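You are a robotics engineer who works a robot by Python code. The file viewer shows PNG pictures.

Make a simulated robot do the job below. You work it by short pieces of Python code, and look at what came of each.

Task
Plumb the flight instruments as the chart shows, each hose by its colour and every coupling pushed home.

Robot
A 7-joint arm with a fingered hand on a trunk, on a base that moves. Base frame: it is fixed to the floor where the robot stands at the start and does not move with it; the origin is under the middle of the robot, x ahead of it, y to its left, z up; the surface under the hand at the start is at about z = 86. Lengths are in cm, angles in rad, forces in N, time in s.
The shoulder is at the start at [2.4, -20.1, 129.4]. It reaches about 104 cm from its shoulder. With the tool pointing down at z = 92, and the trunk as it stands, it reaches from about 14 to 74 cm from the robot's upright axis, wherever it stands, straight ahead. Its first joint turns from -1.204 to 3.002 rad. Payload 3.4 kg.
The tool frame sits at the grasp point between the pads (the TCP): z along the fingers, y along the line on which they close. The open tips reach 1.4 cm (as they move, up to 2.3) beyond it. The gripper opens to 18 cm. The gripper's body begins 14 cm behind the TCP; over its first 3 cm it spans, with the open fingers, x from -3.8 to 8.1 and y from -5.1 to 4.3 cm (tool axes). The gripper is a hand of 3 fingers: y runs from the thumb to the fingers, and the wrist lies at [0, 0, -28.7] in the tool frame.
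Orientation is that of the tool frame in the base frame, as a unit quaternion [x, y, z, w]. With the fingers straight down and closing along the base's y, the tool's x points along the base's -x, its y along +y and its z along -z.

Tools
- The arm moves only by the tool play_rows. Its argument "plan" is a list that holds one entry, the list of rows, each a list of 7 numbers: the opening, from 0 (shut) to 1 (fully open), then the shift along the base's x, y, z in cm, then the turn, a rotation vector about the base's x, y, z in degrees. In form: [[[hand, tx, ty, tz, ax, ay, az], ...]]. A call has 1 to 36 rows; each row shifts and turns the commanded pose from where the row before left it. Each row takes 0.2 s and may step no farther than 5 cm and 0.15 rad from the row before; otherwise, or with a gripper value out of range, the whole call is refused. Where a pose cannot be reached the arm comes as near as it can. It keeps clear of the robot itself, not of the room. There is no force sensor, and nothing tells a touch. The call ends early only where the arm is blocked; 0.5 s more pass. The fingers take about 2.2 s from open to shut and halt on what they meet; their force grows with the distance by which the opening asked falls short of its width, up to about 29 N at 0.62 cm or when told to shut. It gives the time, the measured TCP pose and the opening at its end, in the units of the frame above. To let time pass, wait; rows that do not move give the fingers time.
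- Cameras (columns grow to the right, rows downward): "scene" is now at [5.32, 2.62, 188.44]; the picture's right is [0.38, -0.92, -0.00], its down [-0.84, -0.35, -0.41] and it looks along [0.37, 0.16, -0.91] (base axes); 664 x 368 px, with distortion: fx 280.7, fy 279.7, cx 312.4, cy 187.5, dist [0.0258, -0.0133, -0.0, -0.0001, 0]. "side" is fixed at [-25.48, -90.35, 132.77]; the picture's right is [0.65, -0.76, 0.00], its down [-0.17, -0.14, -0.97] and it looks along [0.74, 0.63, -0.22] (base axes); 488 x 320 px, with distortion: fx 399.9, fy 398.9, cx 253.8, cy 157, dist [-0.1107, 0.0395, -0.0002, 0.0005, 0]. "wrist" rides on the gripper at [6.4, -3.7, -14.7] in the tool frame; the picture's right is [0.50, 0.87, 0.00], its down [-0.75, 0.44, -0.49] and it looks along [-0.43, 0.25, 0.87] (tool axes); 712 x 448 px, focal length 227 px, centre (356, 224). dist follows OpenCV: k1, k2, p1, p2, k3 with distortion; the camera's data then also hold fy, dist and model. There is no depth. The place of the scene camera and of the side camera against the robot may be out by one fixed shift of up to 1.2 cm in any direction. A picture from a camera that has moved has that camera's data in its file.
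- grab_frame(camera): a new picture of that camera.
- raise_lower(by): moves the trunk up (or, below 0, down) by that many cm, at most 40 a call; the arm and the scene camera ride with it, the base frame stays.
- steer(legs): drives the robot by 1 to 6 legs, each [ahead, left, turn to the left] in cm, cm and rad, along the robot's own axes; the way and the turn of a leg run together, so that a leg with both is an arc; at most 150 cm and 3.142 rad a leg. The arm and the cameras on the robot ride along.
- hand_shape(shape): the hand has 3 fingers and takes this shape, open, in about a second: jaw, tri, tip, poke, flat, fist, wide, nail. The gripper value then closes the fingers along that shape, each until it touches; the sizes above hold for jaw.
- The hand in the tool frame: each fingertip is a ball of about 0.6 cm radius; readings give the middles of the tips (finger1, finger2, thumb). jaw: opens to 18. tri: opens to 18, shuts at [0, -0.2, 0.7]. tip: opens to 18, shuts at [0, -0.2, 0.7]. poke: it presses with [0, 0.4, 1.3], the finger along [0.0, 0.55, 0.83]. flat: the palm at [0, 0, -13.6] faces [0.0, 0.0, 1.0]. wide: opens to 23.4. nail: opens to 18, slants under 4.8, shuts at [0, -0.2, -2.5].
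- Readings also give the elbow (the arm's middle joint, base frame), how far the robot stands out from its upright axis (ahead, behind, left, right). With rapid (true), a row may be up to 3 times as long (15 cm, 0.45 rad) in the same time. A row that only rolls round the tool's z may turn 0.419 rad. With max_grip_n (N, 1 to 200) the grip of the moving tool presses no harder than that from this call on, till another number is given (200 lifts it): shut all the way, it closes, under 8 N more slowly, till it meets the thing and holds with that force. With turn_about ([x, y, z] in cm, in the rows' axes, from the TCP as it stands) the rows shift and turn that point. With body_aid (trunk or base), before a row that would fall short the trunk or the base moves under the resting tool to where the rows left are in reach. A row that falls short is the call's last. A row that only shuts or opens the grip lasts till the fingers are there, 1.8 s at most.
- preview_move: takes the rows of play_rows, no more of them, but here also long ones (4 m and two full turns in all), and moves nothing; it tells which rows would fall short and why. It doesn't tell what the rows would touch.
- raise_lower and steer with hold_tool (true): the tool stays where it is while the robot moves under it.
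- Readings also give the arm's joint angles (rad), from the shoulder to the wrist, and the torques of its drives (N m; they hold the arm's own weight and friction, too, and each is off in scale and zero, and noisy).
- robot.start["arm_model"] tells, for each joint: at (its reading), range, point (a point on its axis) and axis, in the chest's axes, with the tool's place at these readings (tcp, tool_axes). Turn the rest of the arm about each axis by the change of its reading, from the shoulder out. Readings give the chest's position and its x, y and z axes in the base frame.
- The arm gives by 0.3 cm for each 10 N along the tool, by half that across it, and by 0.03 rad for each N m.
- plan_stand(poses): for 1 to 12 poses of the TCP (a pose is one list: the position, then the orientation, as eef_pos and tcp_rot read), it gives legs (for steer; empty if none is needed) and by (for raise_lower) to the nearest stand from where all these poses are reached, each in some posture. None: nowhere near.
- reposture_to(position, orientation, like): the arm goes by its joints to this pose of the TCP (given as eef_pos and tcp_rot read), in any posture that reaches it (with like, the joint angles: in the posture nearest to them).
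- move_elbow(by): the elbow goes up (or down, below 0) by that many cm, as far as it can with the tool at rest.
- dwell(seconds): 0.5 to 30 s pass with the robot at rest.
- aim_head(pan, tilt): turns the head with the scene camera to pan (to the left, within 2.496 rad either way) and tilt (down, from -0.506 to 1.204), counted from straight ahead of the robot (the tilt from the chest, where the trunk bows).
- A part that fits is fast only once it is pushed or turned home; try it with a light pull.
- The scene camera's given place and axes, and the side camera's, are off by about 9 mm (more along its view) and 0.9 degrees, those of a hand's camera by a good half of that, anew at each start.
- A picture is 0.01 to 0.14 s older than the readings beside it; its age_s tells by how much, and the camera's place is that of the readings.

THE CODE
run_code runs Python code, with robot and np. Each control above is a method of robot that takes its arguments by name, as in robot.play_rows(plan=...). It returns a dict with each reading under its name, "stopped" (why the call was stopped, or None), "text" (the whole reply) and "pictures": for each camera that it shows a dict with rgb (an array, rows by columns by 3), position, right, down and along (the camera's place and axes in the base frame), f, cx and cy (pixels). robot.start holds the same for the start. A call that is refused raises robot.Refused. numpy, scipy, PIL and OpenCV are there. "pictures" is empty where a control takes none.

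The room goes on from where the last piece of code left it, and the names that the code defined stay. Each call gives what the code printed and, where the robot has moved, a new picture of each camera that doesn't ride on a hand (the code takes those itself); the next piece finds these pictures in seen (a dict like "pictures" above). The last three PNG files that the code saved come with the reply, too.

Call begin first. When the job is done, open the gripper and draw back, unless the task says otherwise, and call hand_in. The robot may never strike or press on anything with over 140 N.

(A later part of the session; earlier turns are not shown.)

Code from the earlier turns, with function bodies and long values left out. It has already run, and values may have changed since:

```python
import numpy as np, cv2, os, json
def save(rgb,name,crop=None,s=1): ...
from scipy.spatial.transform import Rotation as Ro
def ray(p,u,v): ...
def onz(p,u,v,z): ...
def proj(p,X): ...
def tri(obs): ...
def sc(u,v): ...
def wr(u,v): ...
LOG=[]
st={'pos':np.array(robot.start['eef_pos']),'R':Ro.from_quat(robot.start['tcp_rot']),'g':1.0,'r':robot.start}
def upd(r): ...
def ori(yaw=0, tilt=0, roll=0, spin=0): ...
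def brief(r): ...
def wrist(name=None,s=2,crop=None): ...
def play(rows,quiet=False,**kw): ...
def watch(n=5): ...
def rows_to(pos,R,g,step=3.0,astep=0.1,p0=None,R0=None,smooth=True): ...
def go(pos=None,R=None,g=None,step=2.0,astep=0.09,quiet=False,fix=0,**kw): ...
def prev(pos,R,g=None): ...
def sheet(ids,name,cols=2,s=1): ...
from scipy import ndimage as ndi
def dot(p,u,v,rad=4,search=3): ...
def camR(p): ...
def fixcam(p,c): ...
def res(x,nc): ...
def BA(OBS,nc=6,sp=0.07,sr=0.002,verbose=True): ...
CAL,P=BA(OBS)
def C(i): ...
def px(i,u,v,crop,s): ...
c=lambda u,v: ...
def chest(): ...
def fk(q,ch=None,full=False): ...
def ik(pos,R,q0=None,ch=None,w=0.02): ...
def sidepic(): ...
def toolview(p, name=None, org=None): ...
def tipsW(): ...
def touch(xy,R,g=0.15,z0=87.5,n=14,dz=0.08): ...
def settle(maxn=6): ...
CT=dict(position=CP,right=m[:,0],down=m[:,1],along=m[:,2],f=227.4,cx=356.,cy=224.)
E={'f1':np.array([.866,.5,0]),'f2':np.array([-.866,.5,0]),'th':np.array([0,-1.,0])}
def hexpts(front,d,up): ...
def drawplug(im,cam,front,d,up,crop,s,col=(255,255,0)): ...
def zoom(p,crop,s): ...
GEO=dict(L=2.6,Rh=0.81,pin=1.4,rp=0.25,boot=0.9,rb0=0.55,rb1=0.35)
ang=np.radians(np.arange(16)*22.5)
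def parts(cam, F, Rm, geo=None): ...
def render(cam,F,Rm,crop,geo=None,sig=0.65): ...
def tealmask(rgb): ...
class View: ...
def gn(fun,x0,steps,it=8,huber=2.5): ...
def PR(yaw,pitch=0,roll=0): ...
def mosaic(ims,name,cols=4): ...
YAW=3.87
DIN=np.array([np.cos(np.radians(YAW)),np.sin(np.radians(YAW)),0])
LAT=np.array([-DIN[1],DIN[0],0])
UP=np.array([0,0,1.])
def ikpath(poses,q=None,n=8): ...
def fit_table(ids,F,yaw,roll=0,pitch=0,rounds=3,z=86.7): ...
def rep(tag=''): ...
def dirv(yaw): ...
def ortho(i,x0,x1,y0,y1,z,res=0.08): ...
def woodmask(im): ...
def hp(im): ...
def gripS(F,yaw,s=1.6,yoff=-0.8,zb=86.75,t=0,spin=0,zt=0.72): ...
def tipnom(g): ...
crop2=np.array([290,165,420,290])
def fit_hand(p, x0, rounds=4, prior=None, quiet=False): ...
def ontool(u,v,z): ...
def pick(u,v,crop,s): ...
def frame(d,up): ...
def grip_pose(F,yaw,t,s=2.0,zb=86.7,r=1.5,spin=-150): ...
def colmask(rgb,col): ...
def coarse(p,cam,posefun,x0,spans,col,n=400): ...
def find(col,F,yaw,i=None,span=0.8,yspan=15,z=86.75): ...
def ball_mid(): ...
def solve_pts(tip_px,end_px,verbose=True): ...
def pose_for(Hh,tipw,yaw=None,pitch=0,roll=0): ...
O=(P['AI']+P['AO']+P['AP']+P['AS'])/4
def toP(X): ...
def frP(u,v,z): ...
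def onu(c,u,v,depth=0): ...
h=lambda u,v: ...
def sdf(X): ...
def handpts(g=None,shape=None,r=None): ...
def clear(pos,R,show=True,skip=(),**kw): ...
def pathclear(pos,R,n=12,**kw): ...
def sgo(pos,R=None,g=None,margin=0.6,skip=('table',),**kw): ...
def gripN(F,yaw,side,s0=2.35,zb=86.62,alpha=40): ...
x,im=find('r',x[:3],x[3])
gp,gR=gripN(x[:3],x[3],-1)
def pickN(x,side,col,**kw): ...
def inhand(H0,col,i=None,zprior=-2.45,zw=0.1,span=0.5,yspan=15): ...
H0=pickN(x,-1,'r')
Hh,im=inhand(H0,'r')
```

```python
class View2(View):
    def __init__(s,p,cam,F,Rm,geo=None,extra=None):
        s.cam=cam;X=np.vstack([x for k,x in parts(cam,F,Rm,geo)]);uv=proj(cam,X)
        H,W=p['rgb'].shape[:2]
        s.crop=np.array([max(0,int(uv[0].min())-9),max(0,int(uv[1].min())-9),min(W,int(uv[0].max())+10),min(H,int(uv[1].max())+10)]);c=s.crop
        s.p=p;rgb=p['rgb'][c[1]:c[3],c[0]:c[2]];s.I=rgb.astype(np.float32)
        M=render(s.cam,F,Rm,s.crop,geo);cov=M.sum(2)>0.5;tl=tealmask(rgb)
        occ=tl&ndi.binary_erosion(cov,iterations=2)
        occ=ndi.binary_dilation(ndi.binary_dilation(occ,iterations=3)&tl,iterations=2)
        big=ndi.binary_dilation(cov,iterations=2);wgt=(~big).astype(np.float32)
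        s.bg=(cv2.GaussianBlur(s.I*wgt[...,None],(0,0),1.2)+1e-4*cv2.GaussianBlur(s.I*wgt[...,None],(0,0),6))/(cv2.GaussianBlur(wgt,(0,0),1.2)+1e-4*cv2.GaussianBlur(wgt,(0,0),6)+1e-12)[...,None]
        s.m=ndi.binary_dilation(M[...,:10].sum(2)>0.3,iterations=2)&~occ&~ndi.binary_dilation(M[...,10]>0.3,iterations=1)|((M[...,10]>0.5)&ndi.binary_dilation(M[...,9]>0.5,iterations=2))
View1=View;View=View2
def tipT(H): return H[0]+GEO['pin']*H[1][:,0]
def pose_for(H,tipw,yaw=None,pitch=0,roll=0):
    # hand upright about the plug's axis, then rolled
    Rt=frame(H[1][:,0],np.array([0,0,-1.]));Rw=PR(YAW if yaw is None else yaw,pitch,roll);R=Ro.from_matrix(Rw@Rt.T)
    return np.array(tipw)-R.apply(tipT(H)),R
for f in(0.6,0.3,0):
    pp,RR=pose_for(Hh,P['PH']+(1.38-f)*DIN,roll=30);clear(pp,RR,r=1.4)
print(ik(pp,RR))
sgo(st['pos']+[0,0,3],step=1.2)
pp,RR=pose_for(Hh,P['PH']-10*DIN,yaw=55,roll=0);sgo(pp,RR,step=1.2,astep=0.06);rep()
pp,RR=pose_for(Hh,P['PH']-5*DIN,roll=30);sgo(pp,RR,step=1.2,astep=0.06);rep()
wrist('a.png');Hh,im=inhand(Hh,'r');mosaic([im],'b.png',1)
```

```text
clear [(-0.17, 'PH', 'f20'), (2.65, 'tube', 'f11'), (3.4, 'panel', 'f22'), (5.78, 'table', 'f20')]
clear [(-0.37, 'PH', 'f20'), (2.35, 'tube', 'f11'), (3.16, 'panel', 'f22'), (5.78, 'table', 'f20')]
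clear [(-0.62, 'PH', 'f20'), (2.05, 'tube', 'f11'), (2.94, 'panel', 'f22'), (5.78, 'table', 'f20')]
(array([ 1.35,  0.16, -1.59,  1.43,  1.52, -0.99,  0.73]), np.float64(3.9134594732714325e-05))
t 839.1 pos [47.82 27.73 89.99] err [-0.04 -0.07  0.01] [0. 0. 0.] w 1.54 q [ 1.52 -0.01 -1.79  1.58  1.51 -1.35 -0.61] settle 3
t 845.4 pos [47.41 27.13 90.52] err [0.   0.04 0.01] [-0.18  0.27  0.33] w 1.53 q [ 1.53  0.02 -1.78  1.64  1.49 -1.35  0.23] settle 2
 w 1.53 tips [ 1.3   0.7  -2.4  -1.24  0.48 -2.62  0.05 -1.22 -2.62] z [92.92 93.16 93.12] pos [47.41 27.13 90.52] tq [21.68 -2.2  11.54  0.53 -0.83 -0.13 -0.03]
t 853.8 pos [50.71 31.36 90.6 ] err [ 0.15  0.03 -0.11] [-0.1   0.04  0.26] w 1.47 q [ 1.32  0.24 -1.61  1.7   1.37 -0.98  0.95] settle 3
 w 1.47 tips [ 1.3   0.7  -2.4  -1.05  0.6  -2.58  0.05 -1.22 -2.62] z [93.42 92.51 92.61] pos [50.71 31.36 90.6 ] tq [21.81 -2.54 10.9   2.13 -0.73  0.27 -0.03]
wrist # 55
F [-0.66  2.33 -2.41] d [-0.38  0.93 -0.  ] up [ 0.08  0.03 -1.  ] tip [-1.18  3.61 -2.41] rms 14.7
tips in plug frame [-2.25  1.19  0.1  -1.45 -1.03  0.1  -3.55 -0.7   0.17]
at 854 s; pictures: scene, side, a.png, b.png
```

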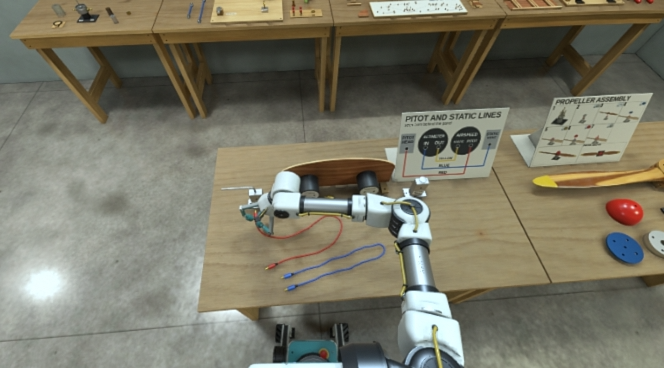

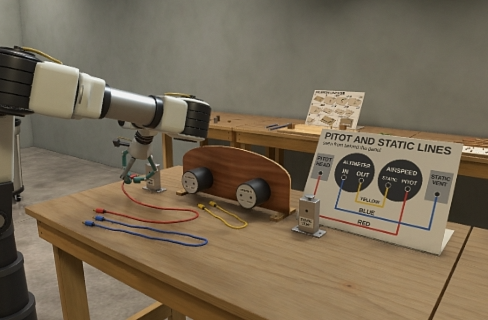

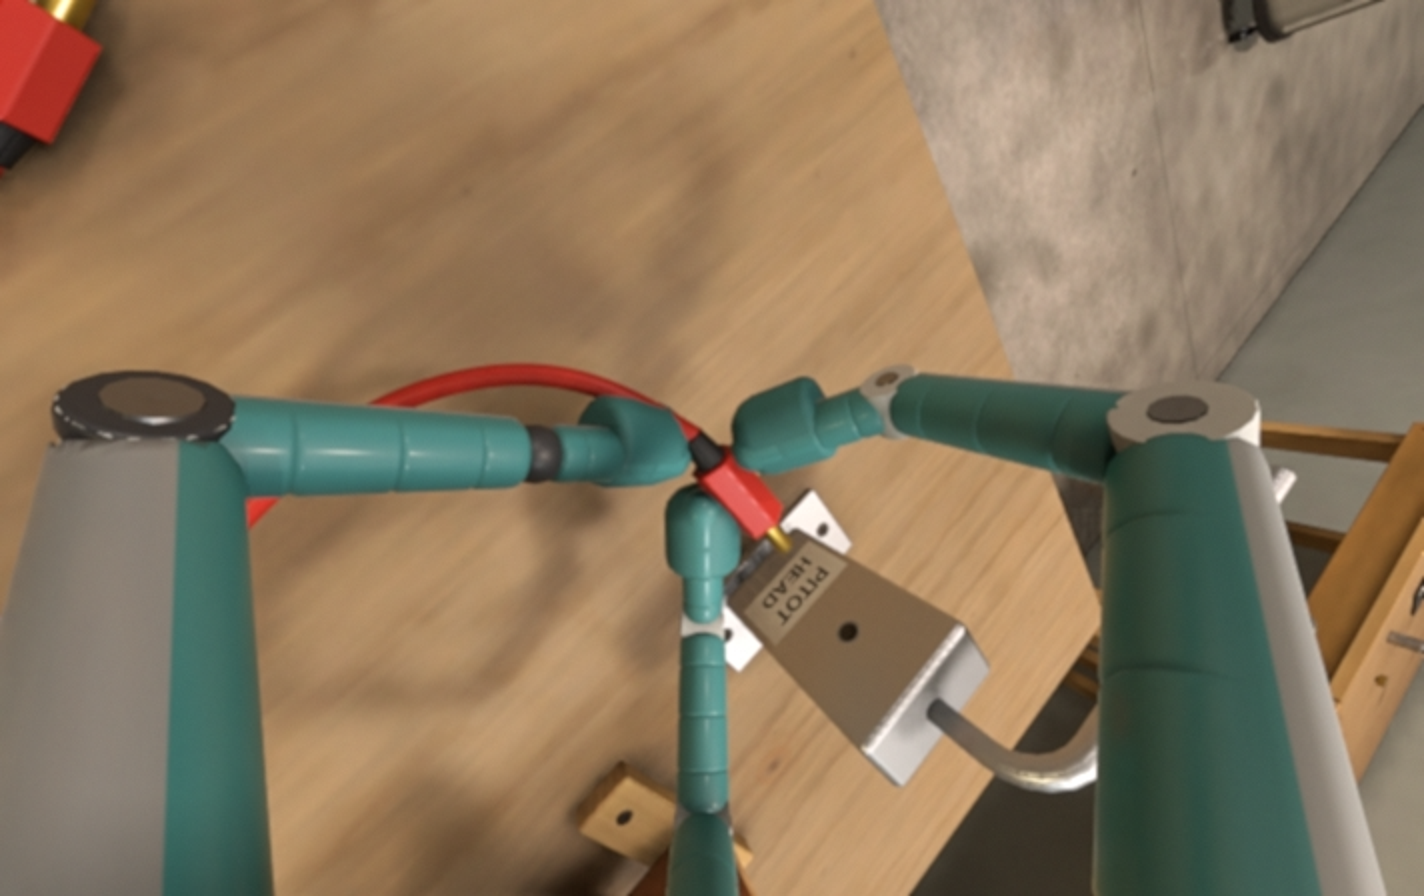

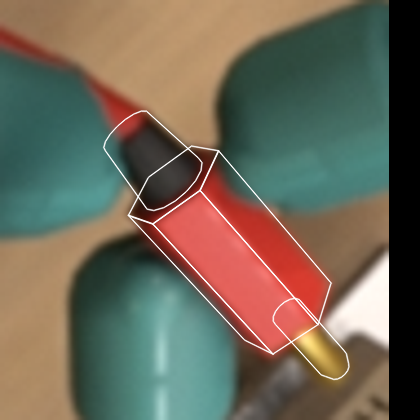

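```python
def sockT(key,i=None,rad=6):
    # socket in the tool frame: the seen dot's ray, at the depth the calibration gives
    p=LOG[-1 if i is None else i];c=fixcam(p,CAL);uv=proj(c,P[key]);q=dot(p,*uv,rad=rad,search=2)
    dep=(P[key]-c['position'])@c['along'];o,d=ray(CT,q[0],q[1]);X=o+d*dep/(d@CT['along'])
    print('dot pred',uv,'seen',np.array(q));return X
def overlay(H,key=None,i=None,crop=np.array([325,205,435,325]),s=8,name='a.png',X=None):
    p=LOG[-1 if i is None else i];raw=zoom(p,crop,s);im=raw.copy()
    for j,Xp in parts(CT,*H):
        if j==10: continue
        uv=(proj(CT,Xp).T-crop[:2]+.5)*s-.5
        cv2.polylines(im,[cv2.convexHull(np.round(uv*16).astype(np.int32))],True,(255,255,255),1,cv2.LINE_AA,4)
    f=lambda u:tuple(np.round((u-crop[:2]+.5)*s-.5).astype(int))
    for k in np.arange(0,3.1,0.5): cv2.circle(im,f(proj(CT,tipT(H)+k*H[1][:,0])),2,(0,255,0),-1)
    if key: cv2.circle(im,f(proj(fixcam(p,CAL),P[key])),4,(0,255,255),1)
    save(np.hstack([raw,im]),name)
def offs(H,XT):
    # hole minus tip, in panel axes (u,v,z)
    e=st['R'].apply(XT-tipT(H));d=st['R'].apply(H[1][:,0])
    o=np.array([e@DIN,e@LAT,e[2]]);print('hole-tip (u,v,z)',o,'plug dir (v,z) deg',np.degrees([d@LAT,d[2]]));return o
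pp,RR=pose_for(Hh,P['PH']-1.0*DIN,roll=35);sgo(pp,RR,step=0.8,astep=0.05);rep()
wrist();Hh,im=inhand(Hh,'r',span=0.2,yspan=5);XT=sockT('PH');o=offs(Hh,XT);overlay(Hh,'PH')
```

```text
t 860.3 pos [54.24 31.63 91.2 ] err [-0.11 -0.08  0.24] [ 0.03 -0.19 -0.13] w 1.46 q [ 1.29  0.23 -1.55  1.56  1.5  -0.94  0.8 ] settle 5
 w 1.46 tips [ 1.3   0.7  -2.4  -1.05  0.6  -2.58  0.05 -1.22 -2.62] z [94.01 92.89 93.11] pos [54.24 31.63 91.2 ] tq [23.35 -2.8  12.05  2.63 -0.67  0.38  0.04]
wrist # 56
F [-0.79  2.37 -2.2 ] d [-0.38  0.92  0.  ] up [ 0.15  0.06 -0.99] tip [-1.32  3.64 -2.2 ] rms 17.6
tips in plug frame [-2.34  1.24  0.4  -1.53 -0.97  0.22 -3.64 -0.66  0.31]
dot pred [400.01 281.69] seen [400.08 282.49   0.71]
hole-tip (u,v,z) [ 0.93 -0.11  0.09] plug dir (v,z) deg [-0.25 -0.21]
at 860 s; pictures: scene, side, a.png
```

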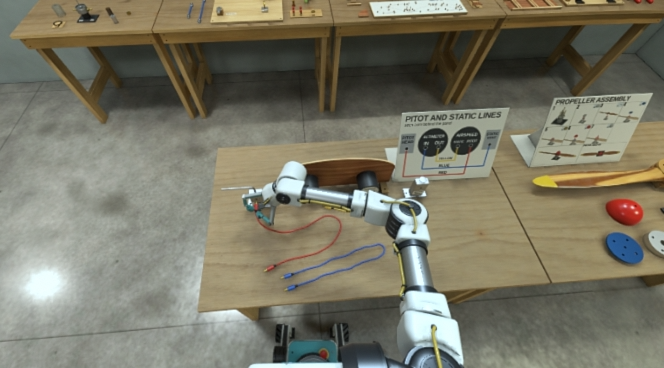

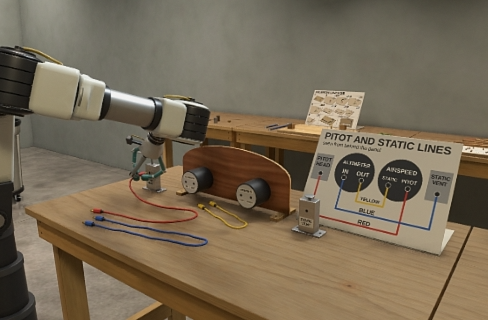

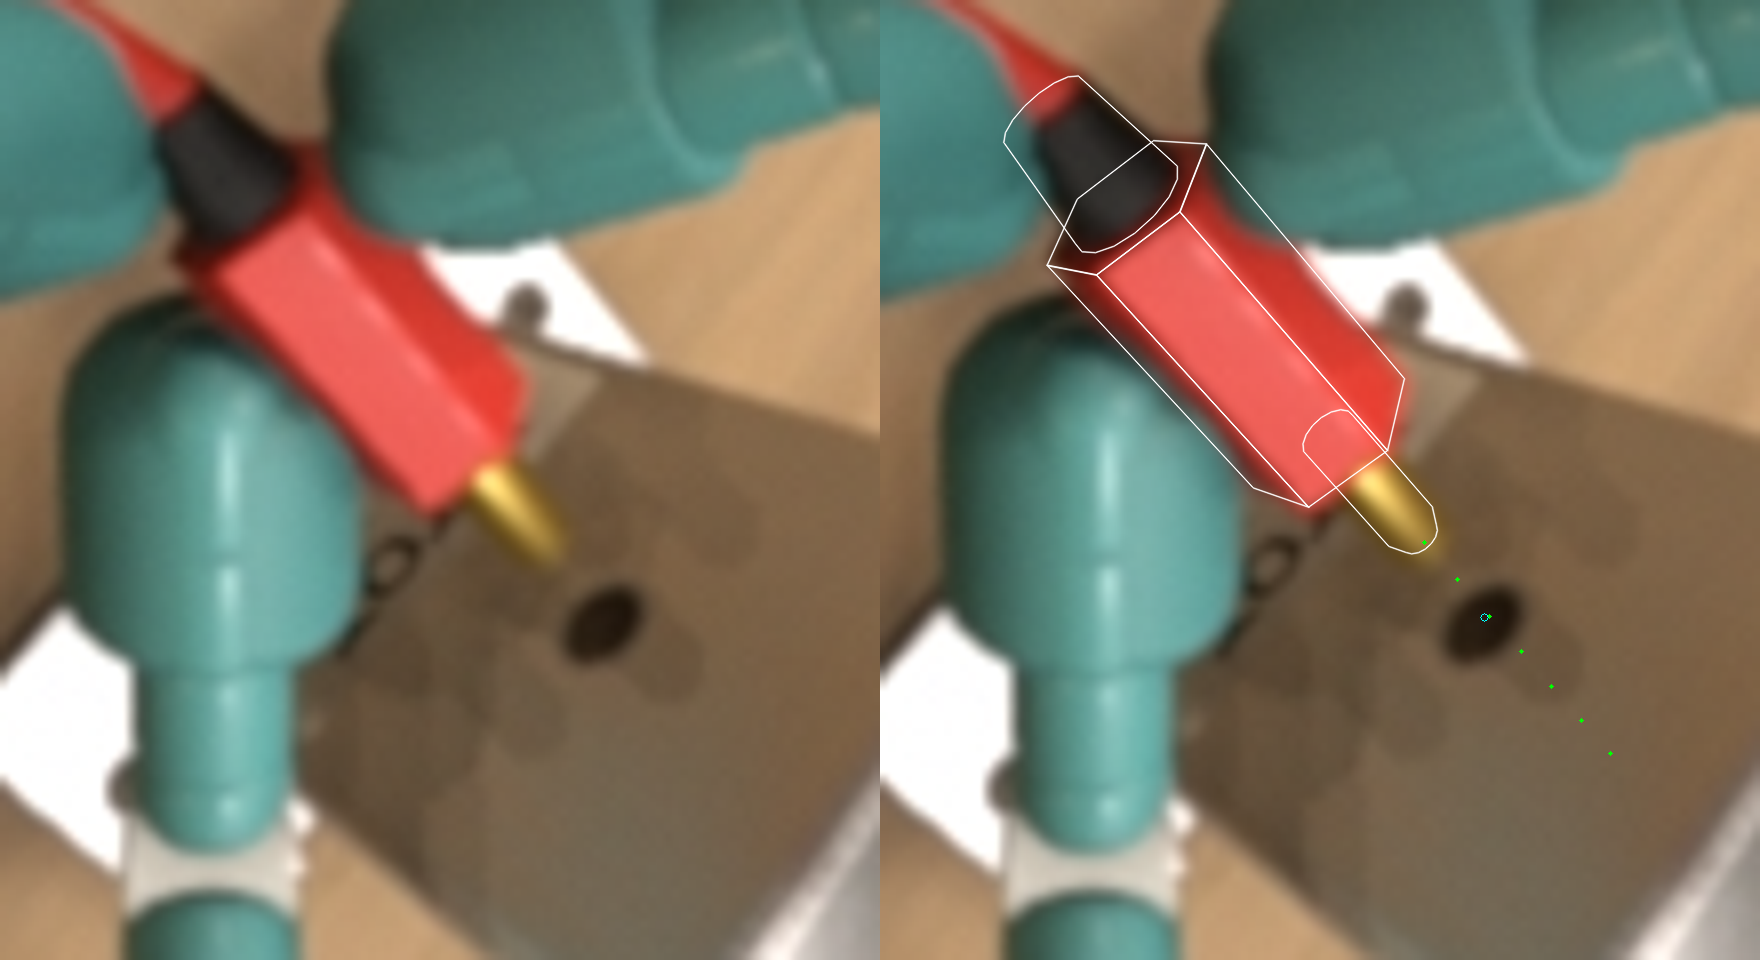

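```python
cr=np.array([330,205,410,290]);s=7
save(np.hstack([zoom(LOG[i],cr,s) for i in(52,53,54)]),'a.png')
save(np.hstack([zoom(LOG[i],cr,s) for i in(51,55,56)]),'b.png')
```

```text
at 860 s; pictures: a.png, b.png
```

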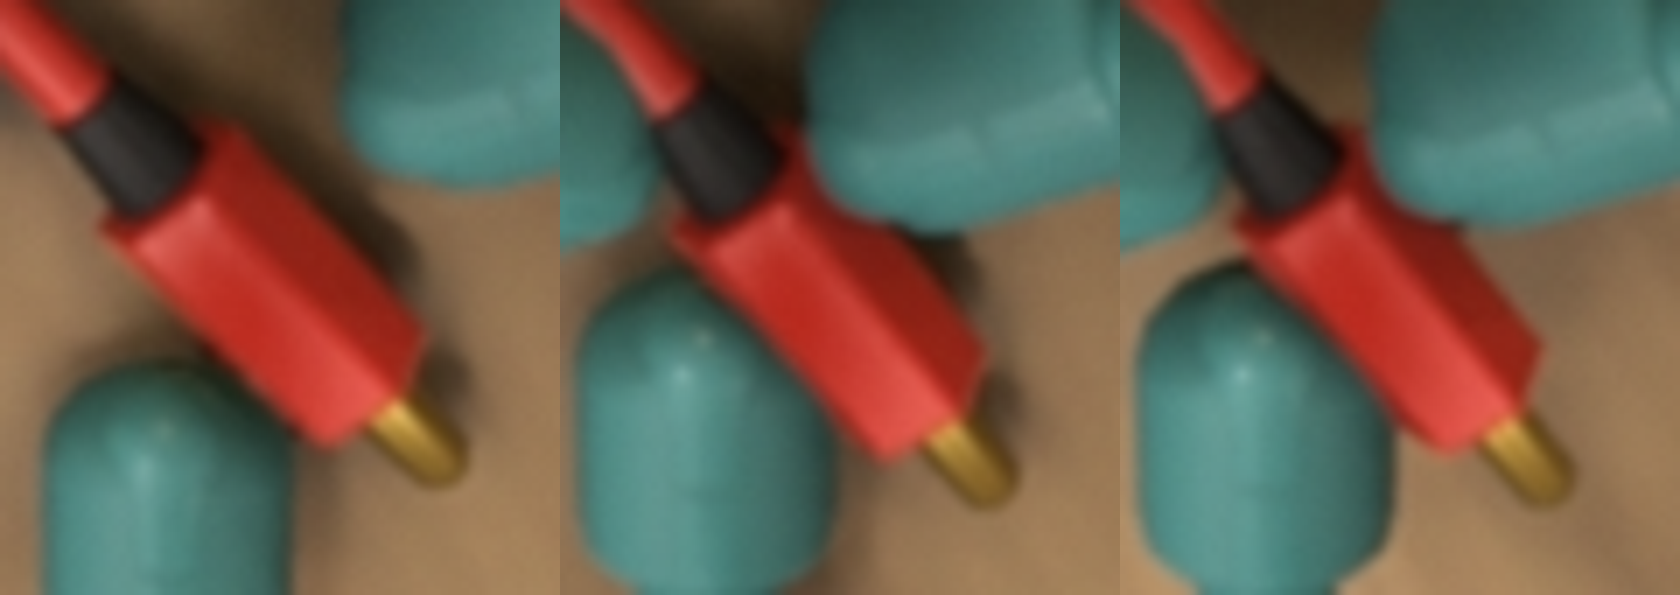

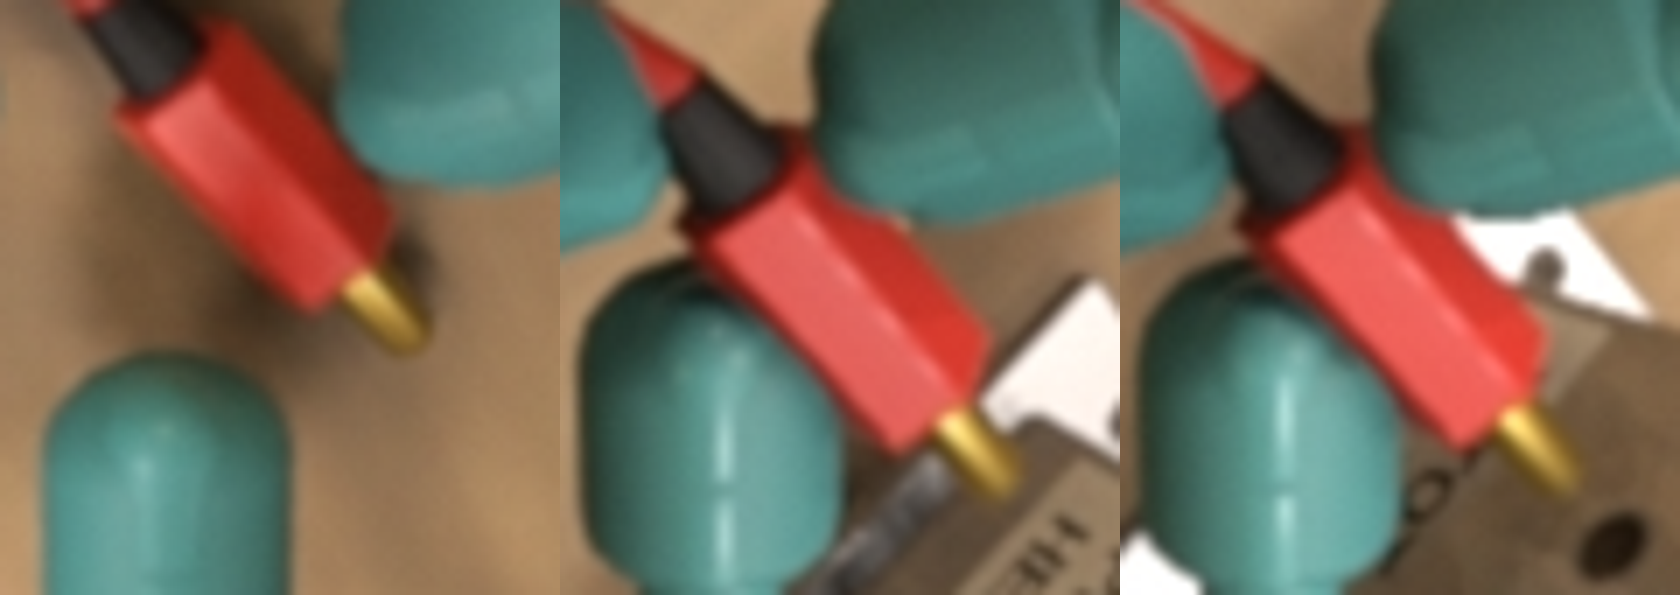

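```python
GEO['pin']=1.5
def inhand(H0,col,i=None,zprior=-2.42,zw=0.03,pw=0.012,span=0.5,yspan=15,quiet=False):
    i=len(LOG)-1 if i is None else i;F,Rm=H0
    c0=F-1.3*Rm[:,0]
    def pf(x):
        R2=Ro.from_euler('z',x[2],degrees=True).as_matrix()@Rm
        return c0+[x[0],x[1],0]+1.3*R2[:,0],R2
    x=coarse(LOG[i],CT,pf,[0,0,0],[span,span,yspan],col) if span>0 else np.zeros(3)
    pr=lambda F,Rm:np.tile([((F-1.6*Rm[:,0])[2]-zprior)/zw,Rm[2,0]/pw],30)
    Hn,im=fit_hand(LOG[i],pf(x),prior=pr,quiet=quiet)
    if not quiet: print('tips in plug frame',((np.array(st['r']['fingertips'])-Hn[0])@Hn[1]).ravel())
    return Hn,im
Hh,im=inhand(Hh,'r',span=0.3,yspan=5);o=offs(Hh,XT)
def nudge(du=0,dv=0,dz=0,n=None,**kw):
    d=du*DIN+dv*LAT+dz*UP;n=n or int(max(1,np.ceil(np.linalg.norm(d)/0.15)))
    r=play([[st['g']]+list(map(float,d/n))+[0,0,0]]*n,quiet=True,**kw);settle();return r
nudge(0,o[1],o[2]);nudge(o[0]-0.35,0,0)
wrist();Hh,im=inhand(Hh,'r',span=0);XT=sockT('PH',rad=5);o=offs(Hh,XT);overlay(Hh,'PH');rep()
```

```text
F [-0.72  2.32 -2.33] d [-0.39  0.92  0.01] up [ 0.13  0.06 -0.99] tip [-1.26  3.59 -2.32] rms 15.9
tips in plug frame [-2.28  1.21  0.24 -1.45 -1.    0.1  -3.56 -0.7   0.17]
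hole-tip (u,v,z) [ 0.88 -0.06 -0.03] plug dir (v,z) deg [-0.44 -0.71]
wrist # 57
F [-0.68  2.31 -2.37] d [-0.39  0.92  0.01] up [ 0.11  0.06 -0.99] tip [-1.22  3.58 -2.36] rms 15.7
tips in plug frame [-2.26  1.19  0.16 -1.43 -1.02  0.07 -3.54 -0.72  0.13]
dot pred [394.75 276.4 ] seen [396.04 277.31   0.71]
hole-tip (u,v,z) [ 0.46 -0.01 -0.18] plug dir (v,z) deg [-0.35 -0.75]
 w 1.46 tips [ 1.3   0.7  -2.4  -1.05  0.6  -2.58  0.05 -1.22 -2.62] z [93.87 92.75 92.97] pos [54.9  31.66 91.06] tq [24.06 -3.16 10.38  3.1  -0.66  0.31  0.03]
at 867 s; pictures: scene, side, a.png
```

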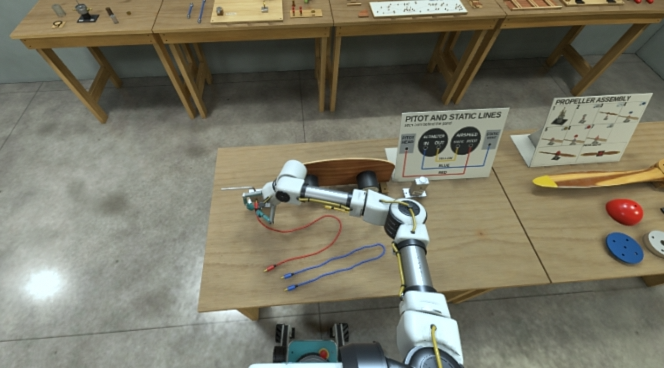

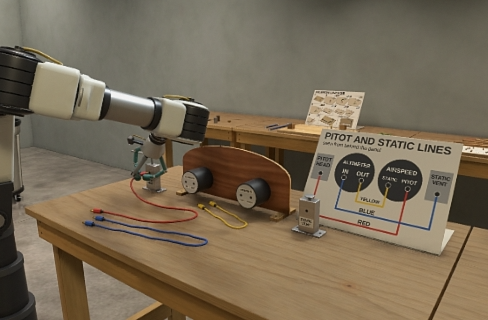

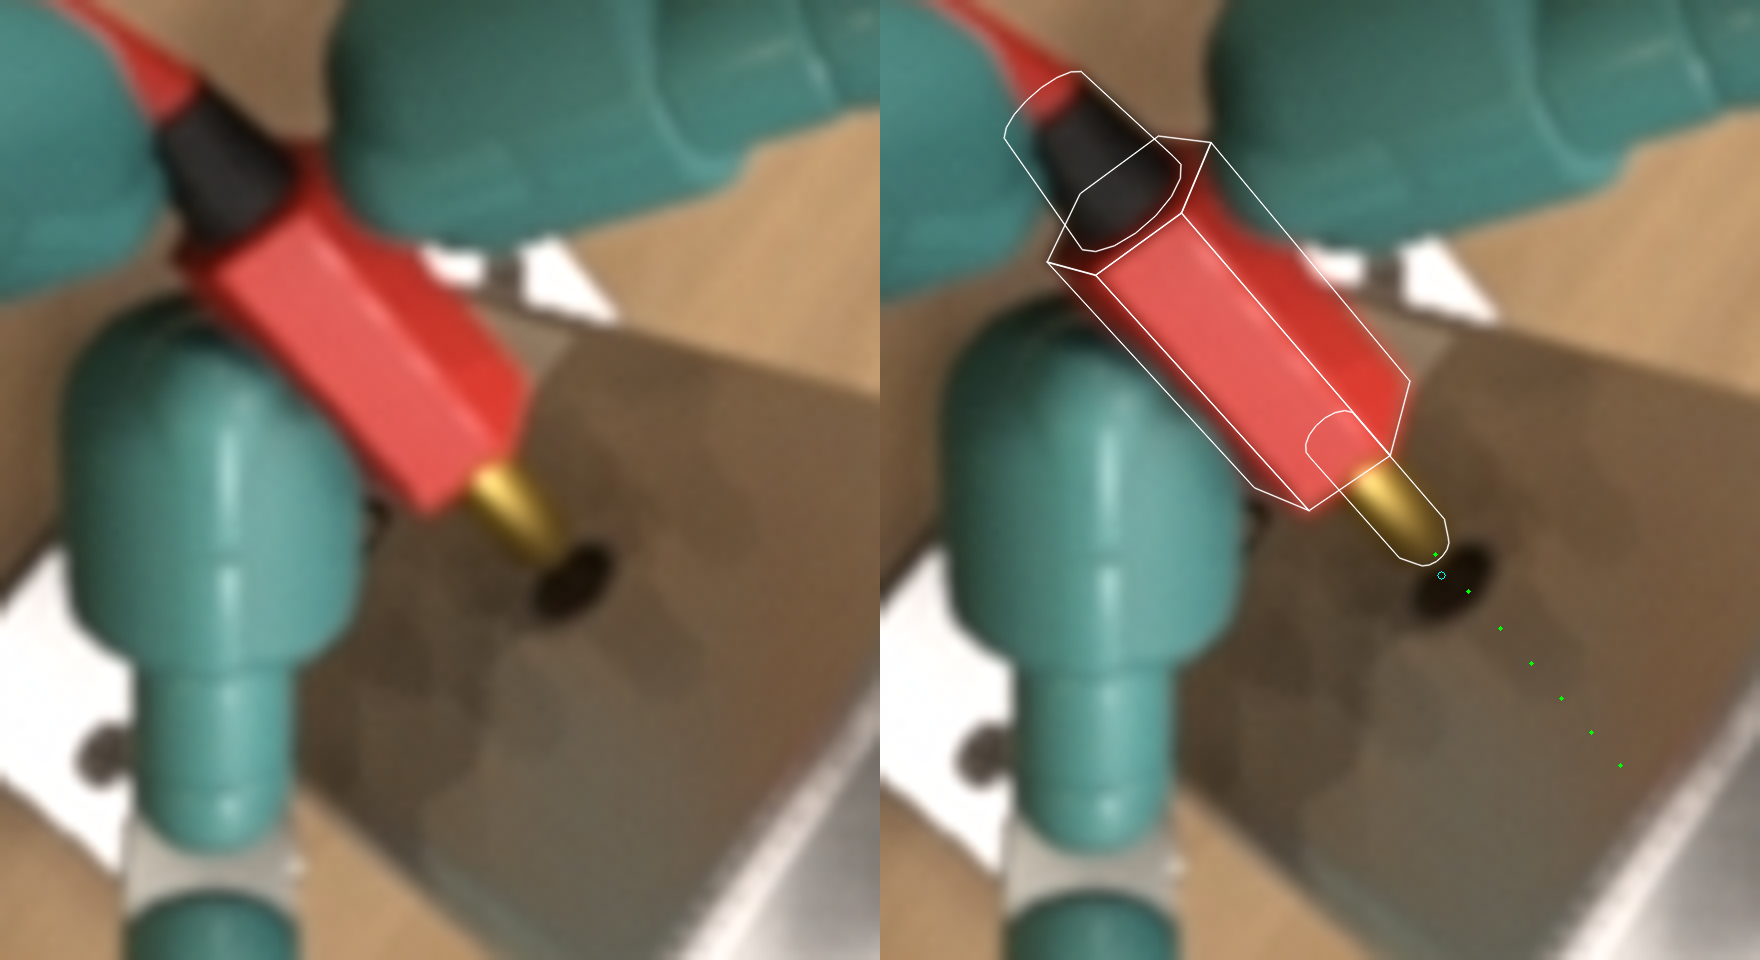

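```python
cr=np.array([335,210,425,310])
def stepin(n,du,key,col,H):
    ims=[]
    for k in range(n):
        nudge(du);wrist();Hn,_=inhand(H,col,span=0,quiet=True)
        gap=-toP(st['pos']+st['R'].apply(Hn[0]))[0]
        print(k,'gap',round(gap,2),'shift',(Hn[0]-H[0])@H[1],'tq',np.array(st['r']['joint torques']),'w',st['r']['grip_width'],np.array(st['r']['fingertips']).ravel())
        ims.append(zoom(LOG[-1],cr,5))
        if np.linalg.norm((Hn[0]-H[0])[:2])>0.2: break
    mosaic(ims,'a.png',min(4,len(ims)))
nudge(0,-0.02,-0.08)
stepin(4,0.3,'PH','r',Hh)
```

```text
wrist # 58
0 gap 1.73 shift [-0.02  0.02  0.04] tq [23.44 -2.78 11.02  2.65 -0.69  0.35 -0.06] w 1.46 [ 1.3   0.7  -2.4  -1.05  0.6  -2.58  0.05 -1.22 -2.62]
wrist # 59
1 gap 1.39 shift [0.   0.02 0.05] tq [23.27 -2.49 10.89  2.84 -0.69  0.32 -0.04] w 1.46 [ 1.3   0.7  -2.4  -1.05  0.6  -2.58  0.05 -1.22 -2.62]
wrist # 60
2 gap 1.25 shift [-0.08  0.07  0.02] tq [23.96 -3.56 11.53  2.92 -0.84  0.79 -0.03] w 1.26 [ 1.3   0.7  -2.4  -1.1   0.41 -2.59  0.04 -1.18 -2.47]
wrist # 61
3 gap 1.15 shift [-0.21  0.05  0.  ] tq [25.37 -3.15 12.19  1.6  -1.23  1.21 -0.03] w 1.26 [ 1.29  0.58 -2.35 -1.02  0.22 -2.68 -0.02 -1.21 -2.67]
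at 880 s; pictures: scene, side, a.png
```

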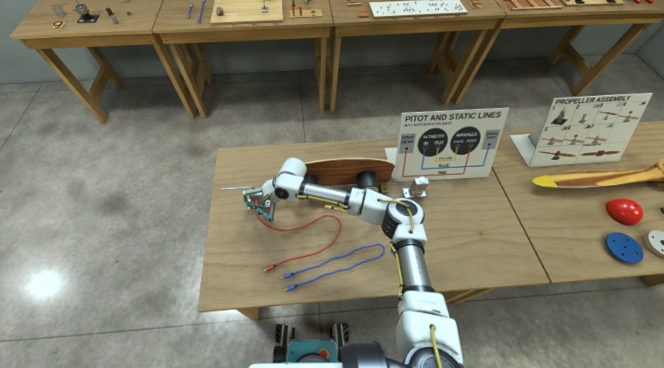

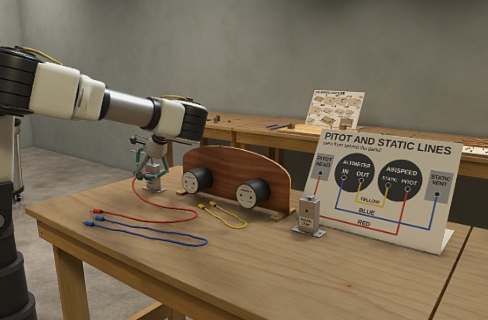

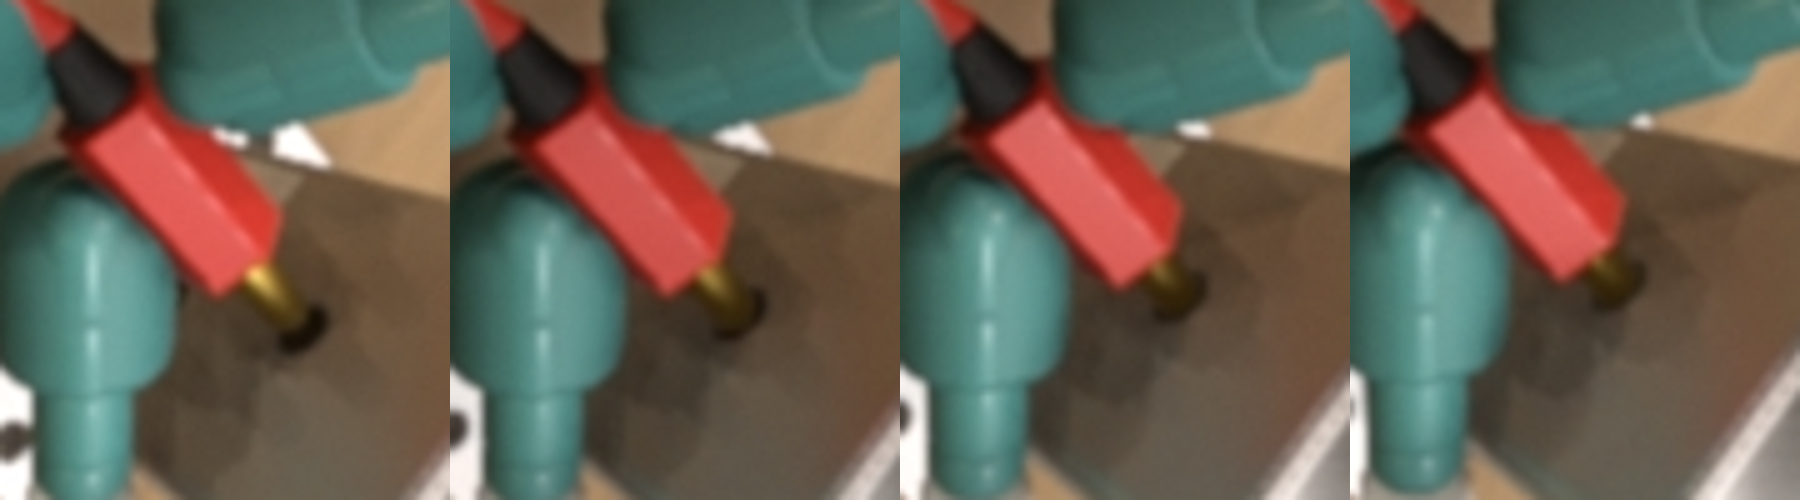

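```python
def sleeve(tip,e,shape='nail'):
    z=np.array([0,0,1.]);t=np.cross(z,e)
    A,B=(tip+0.05*e+0.3*z,tip+1.8*e-1.2*z) if shape=='nail' else (tip+.3*e+.32*z,tip+1.43*e-1.78*z)
    u=(A-B)/np.linalg.norm(A-B);n=np.cross(u,t);pts=[]
    for c in(A-0.4*u,(A+B)/2,B+0.3*u):
        for a in ang: pts.append(c+0.8*(np.cos(a)*t+np.sin(a)*n))
    return np.array(pts),0.35
tips=np.array(st['r']['fingertips'])
for k,t in zip(E,tips):
    pts,rr=sleeve(t,E[k]);X=st['pos']+st['R'].apply(pts);d=sdf(X)['PH']-rr;print(k,round(d.min(),2),toP(X[d.argmin()]),'ball',toP(st['pos']+st['R'].apply(t)))
clear(st['pos'],st['R'],r=1.1)
save(LOG[-1]['rgb'],'a.png',(290,200,480,400),5)
save(robot.grab_frame(camera='side')['pictures']['side']['rgb'],'b.png',(110,120,200,200),10)
```

```text
f1 1.92 [-2.27 34.44 95.36] ball [-3.28 33.84 93.71]
f2 0.52 [-0.87 30.84 92.72] ball [-2.75 31.78 92.67]
th 3.87 [-4.22 31.62 93.17] ball [-4.45 32.11 92.88]
clear [(0.54, 'PH', 'f20'), (2.78, 'tube', 'f11'), (3.66, 'panel', 'f22'), (5.91, 'table', 'f20')]
at 880 s; pictures: a.png, b.png
```

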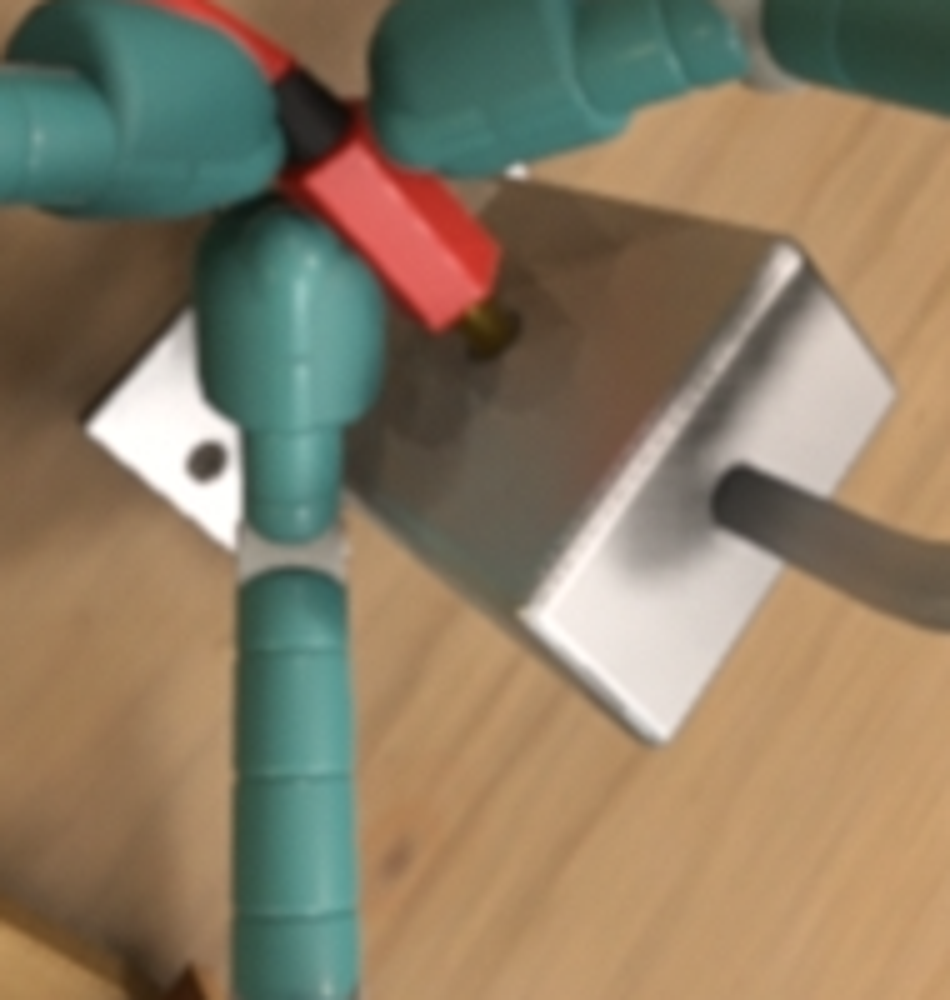

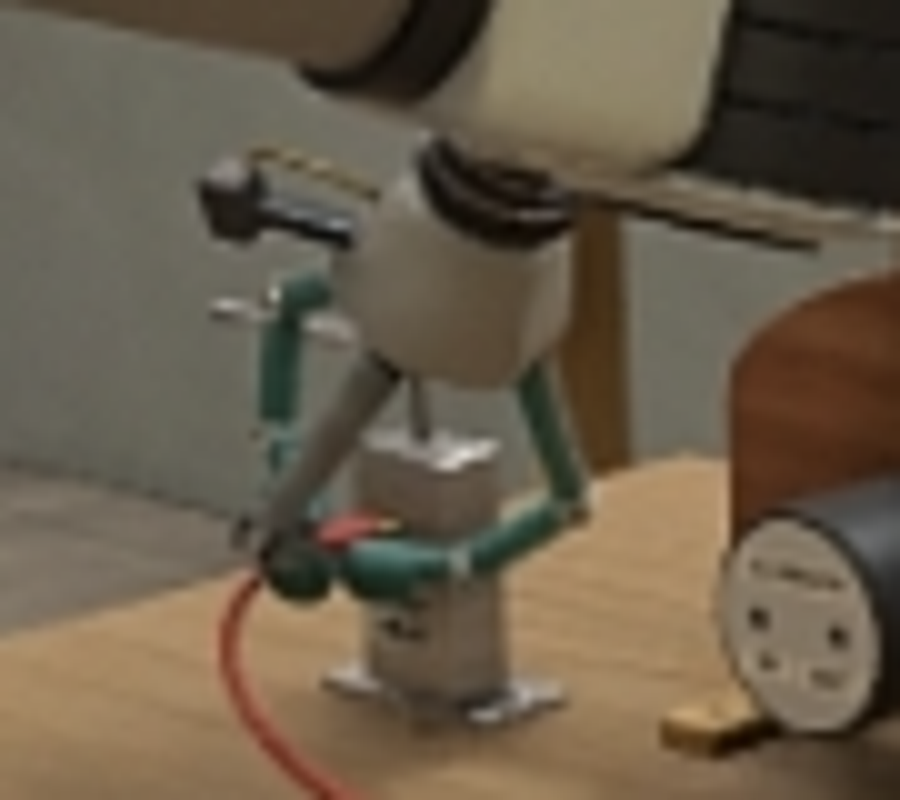

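```python
def stepin(n,du,key,col,H,lim=0.45,**kw):
    ims=[]
    for k in range(n):
        nudge(du,**kw);wrist();Hn,_=inhand(H,col,span=0.3,yspan=4,quiet=True)
        gap=-toP(st['pos']+st['R'].apply(Hn[0]))[0]
        print(k,'gap',round(gap,2),'shift',(Hn[0]-H[0])@H[1],'tq',np.array(st['r']['joint torques']),'w',st['r']['grip_width'],np.array(st['r']['fingertips']).ravel())
        ims.append(zoom(LOG[-1],cr,5))
        if np.linalg.norm((Hn[0]-H[0])[:2])>lim: break
    mosaic(ims,'a.png',min(4,len(ims)))
stepin(4,0.25,'PH','r',Hh,lim=0.6)
```

```text
wrist # 62
0 gap 1.07 shift [-0.28  0.09 -0.02] tq [25.53 -2.13 12.39  0.87 -1.59  1.37 -0.23] w 1.21 [ 1.23  0.44 -2.34 -0.88  0.09 -2.69 -0.02 -1.21 -2.67]
wrist # 63
1 gap 0.95 shift [-0.38  0.07 -0.03] tq [27.13 -2.18 13.27  0.02 -2.05  1.82 -0.07] w 1.2 [ 1.23  0.44 -2.34 -0.89 -0.1  -2.74 -0.02 -1.21 -2.67]
wrist # 64
2 gap 0.85 shift [-0.44  0.07 -0.1 ] tq [26.9  -2.7  12.4  -0.76 -2.25  1.93 -0.1 ] w 1.19 [ 1.29  0.48 -2.4  -1.   -0.22 -2.72 -0.02 -1.21 -2.67]
wrist # 65
3 gap 0.67 shift [-0.5   0.08 -0.18] tq [27.78 -2.01 14.31 -0.84 -2.72  2.57 -0.24] w 1.17 [ 1.42  0.41 -2.42 -0.82 -0.3  -2.83 -0.02 -1.21 -2.67]
at 888 s; pictures: scene, side, a.png
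```

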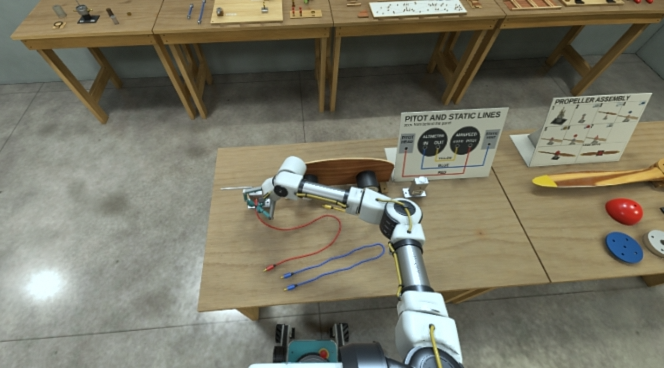

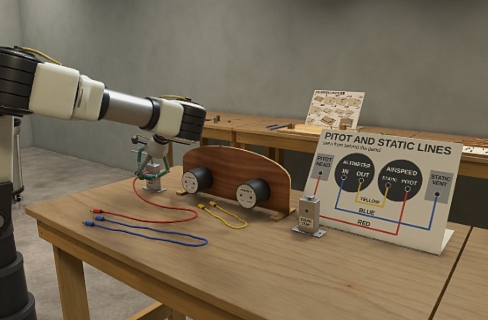

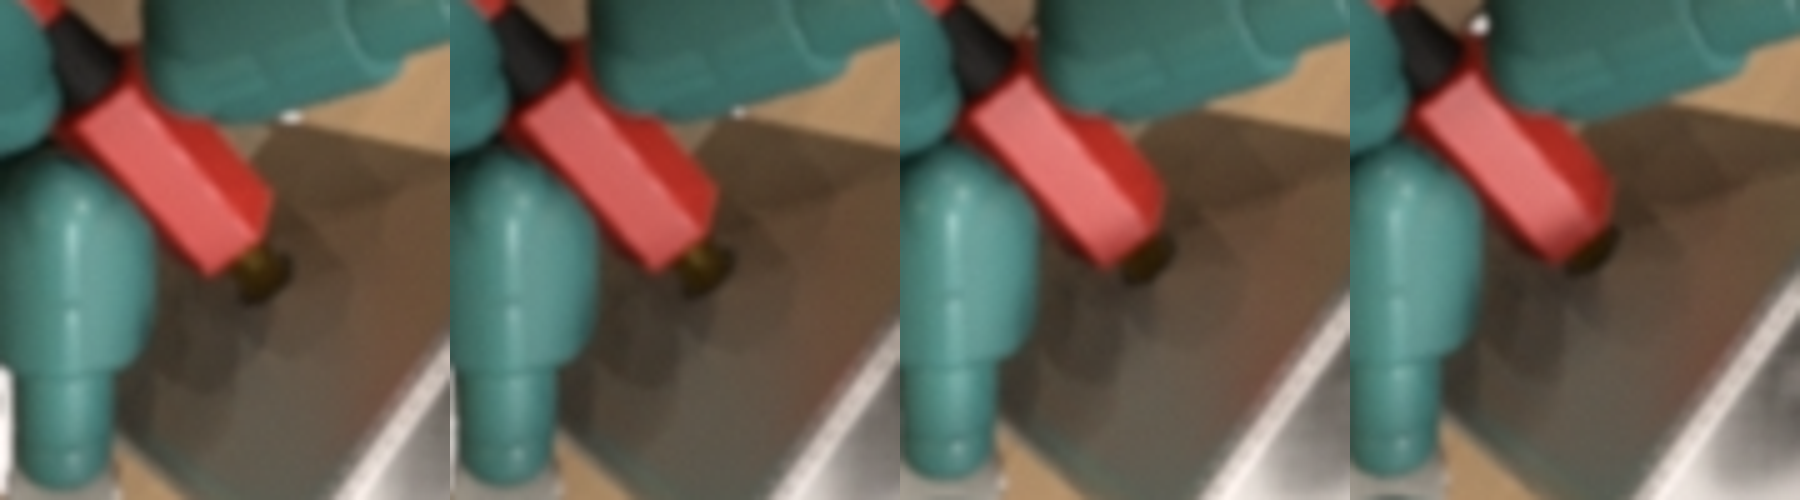

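```python
th={59:[1.3,.7,-2.4,-1.05,.6,-2.58,.05,-1.22,-2.62],60:[1.3,.7,-2.4,-1.1,.41,-2.59,.04,-1.18,-2.47],61:[1.29,.58,-2.35,-1.02,.22,-2.68,-.02,-1.21,-2.67],62:[1.23,.44,-2.34,-.88,.09,-2.69,-.02,-1.21,-2.67],63:[1.23,.44,-2.34,-.89,-.1,-2.74,-.02,-1.21,-2.67],64:[1.29,.48,-2.4,-1,-.22,-2.72,-.02,-1.21,-2.67],65:[1.42,.41,-2.42,-.82,-.3,-2.83,-.02,-1.21,-2.67]}
for i,t in th.items():
    print(i,toP(LOG[i]['tcp']+LOG[i]['R'].apply(np.reshape(t,(3,3)))).ravel())
stepin(3,0.25,'PH','r',Hh,lim=0.9)
print(toP(tipsW()))
```

```text
59 [-3.63 33.99 93.82 -2.83 32.07 92.7  -4.93 32.32 92.92]
60 [-3.41 33.87 93.8  -2.78 31.85 92.61 -4.68 32.3  92.78]
61 [-3.28 33.84 93.71 -2.75 31.78 92.67 -4.45 32.11 92.88]
62 [-3.23 33.78 93.7  -2.77 31.87 92.79 -4.29 32.14 92.95]
63 [-3.02 33.8  93.64 -2.74 31.8  92.72 -4.09 32.16 92.88]
64 [-2.84 33.82 93.74 -2.64 31.68 92.63 -3.92 32.16 92.9 ]
65 [-2.71 33.83 93.68 -2.55 31.67 92.67 -3.69 32.1  92.76]
wrist # 66
0 gap 0.63 shift [-0.62  0.09 -0.22] tq [28.5  -0.92 14.12 -2.15 -3.04  2.88 -0.18] w 1.05 [ 1.3   0.32 -2.4  -0.76 -0.37 -2.79 -0.11 -1.25 -2.5 ]
wrist # 67
1 gap 0.77 shift [-0.73  0.1  -0.28] tq [29.94 -1.14 14.62 -2.32 -3.52  3.28 -0.31] w 1.1 [ 1.46  0.36 -2.45 -0.76 -0.37 -2.79  0.05 -1.16 -2.62]
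wrist # 68
2 gap 0.57 shift [-0.91  0.12 -0.22] tq [30.08 -1.76 14.9  -2.58 -3.78  3.9  -0.44] w 1.1 [ 1.28  0.25 -2.43 -0.74 -0.49 -2.87  0.04 -1.33 -2.52]
[[-2.3  33.79 93.62]
 [-2.25 31.77 92.75]
 [-3.31 32.32 92.7 ]]
at 899 s; pictures: scene, side, a.png
```

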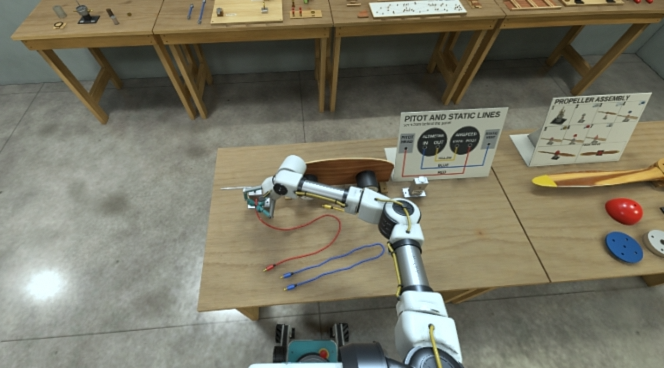

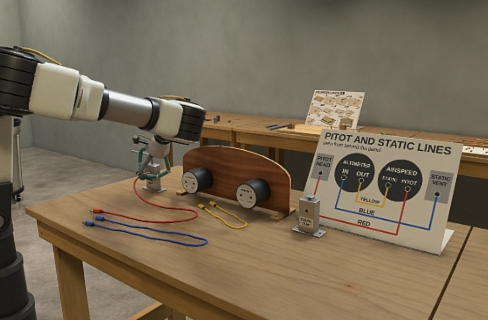

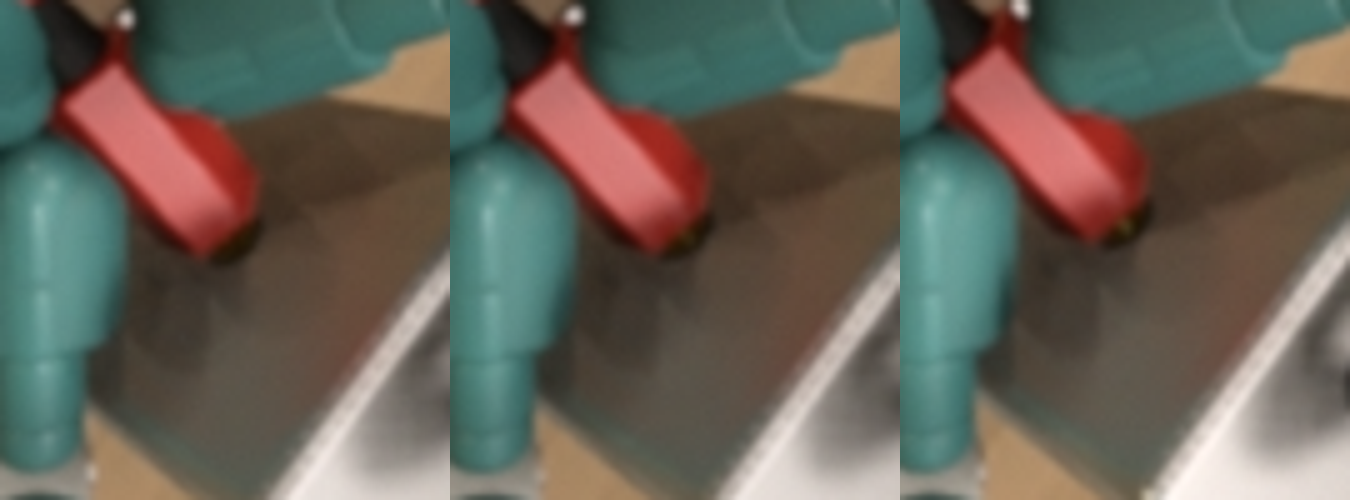

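```python
def row(g,d,rv=(0,0,0)): return [float(g)]+[float(a) for a in d]+[float(a) for a in rv]
zt=st['R'].apply([0,0,1])
play([row(0,-0.2*DIN)]*2+[row(0.13,-0.15*DIN)]*3+[row(0.2,-0.25*DIN)]*3+[row(0.2,0*DIN)],quiet=True);settle();rep('open');wrist();ia=len(LOG)-1
play([row(0.2,-0.5*zt-0.15*DIN)]*6,quiet=True);settle();rep('off');wrist()
save(np.hstack([zoom(LOG[i],np.array([290,160,480,350]),4) for i in range(ia,len(LOG))]),'a.png')
save(robot.grab_frame(camera='side')['pictures']['side']['rgb'],'b.png',(110,120,200,200),10)
```

```text
open w 3.61 tips [ 2.13  1.18 -2.43 -2.13  1.23 -2.53  0.09 -2.41 -2.51] z [94.23 92.05 92.45] pos [55.99 31.2  90.85] tq [25.75 -9.38 14.59  4.47 -0.96  3.59 -0.49]
wrist # 69
off w 3.6 tips [ 2.13  1.18 -2.43 -2.1   1.26 -2.56  0.09 -2.41 -2.51] z [96.98 94.85 95.19] pos [55.37 29.94 93.6 ] tq [23.35 -2.32 10.14  2.13 -0.65  0.28 -0.03]
wrist # 70
at 912 s; pictures: scene, side, a.png, b.png
```

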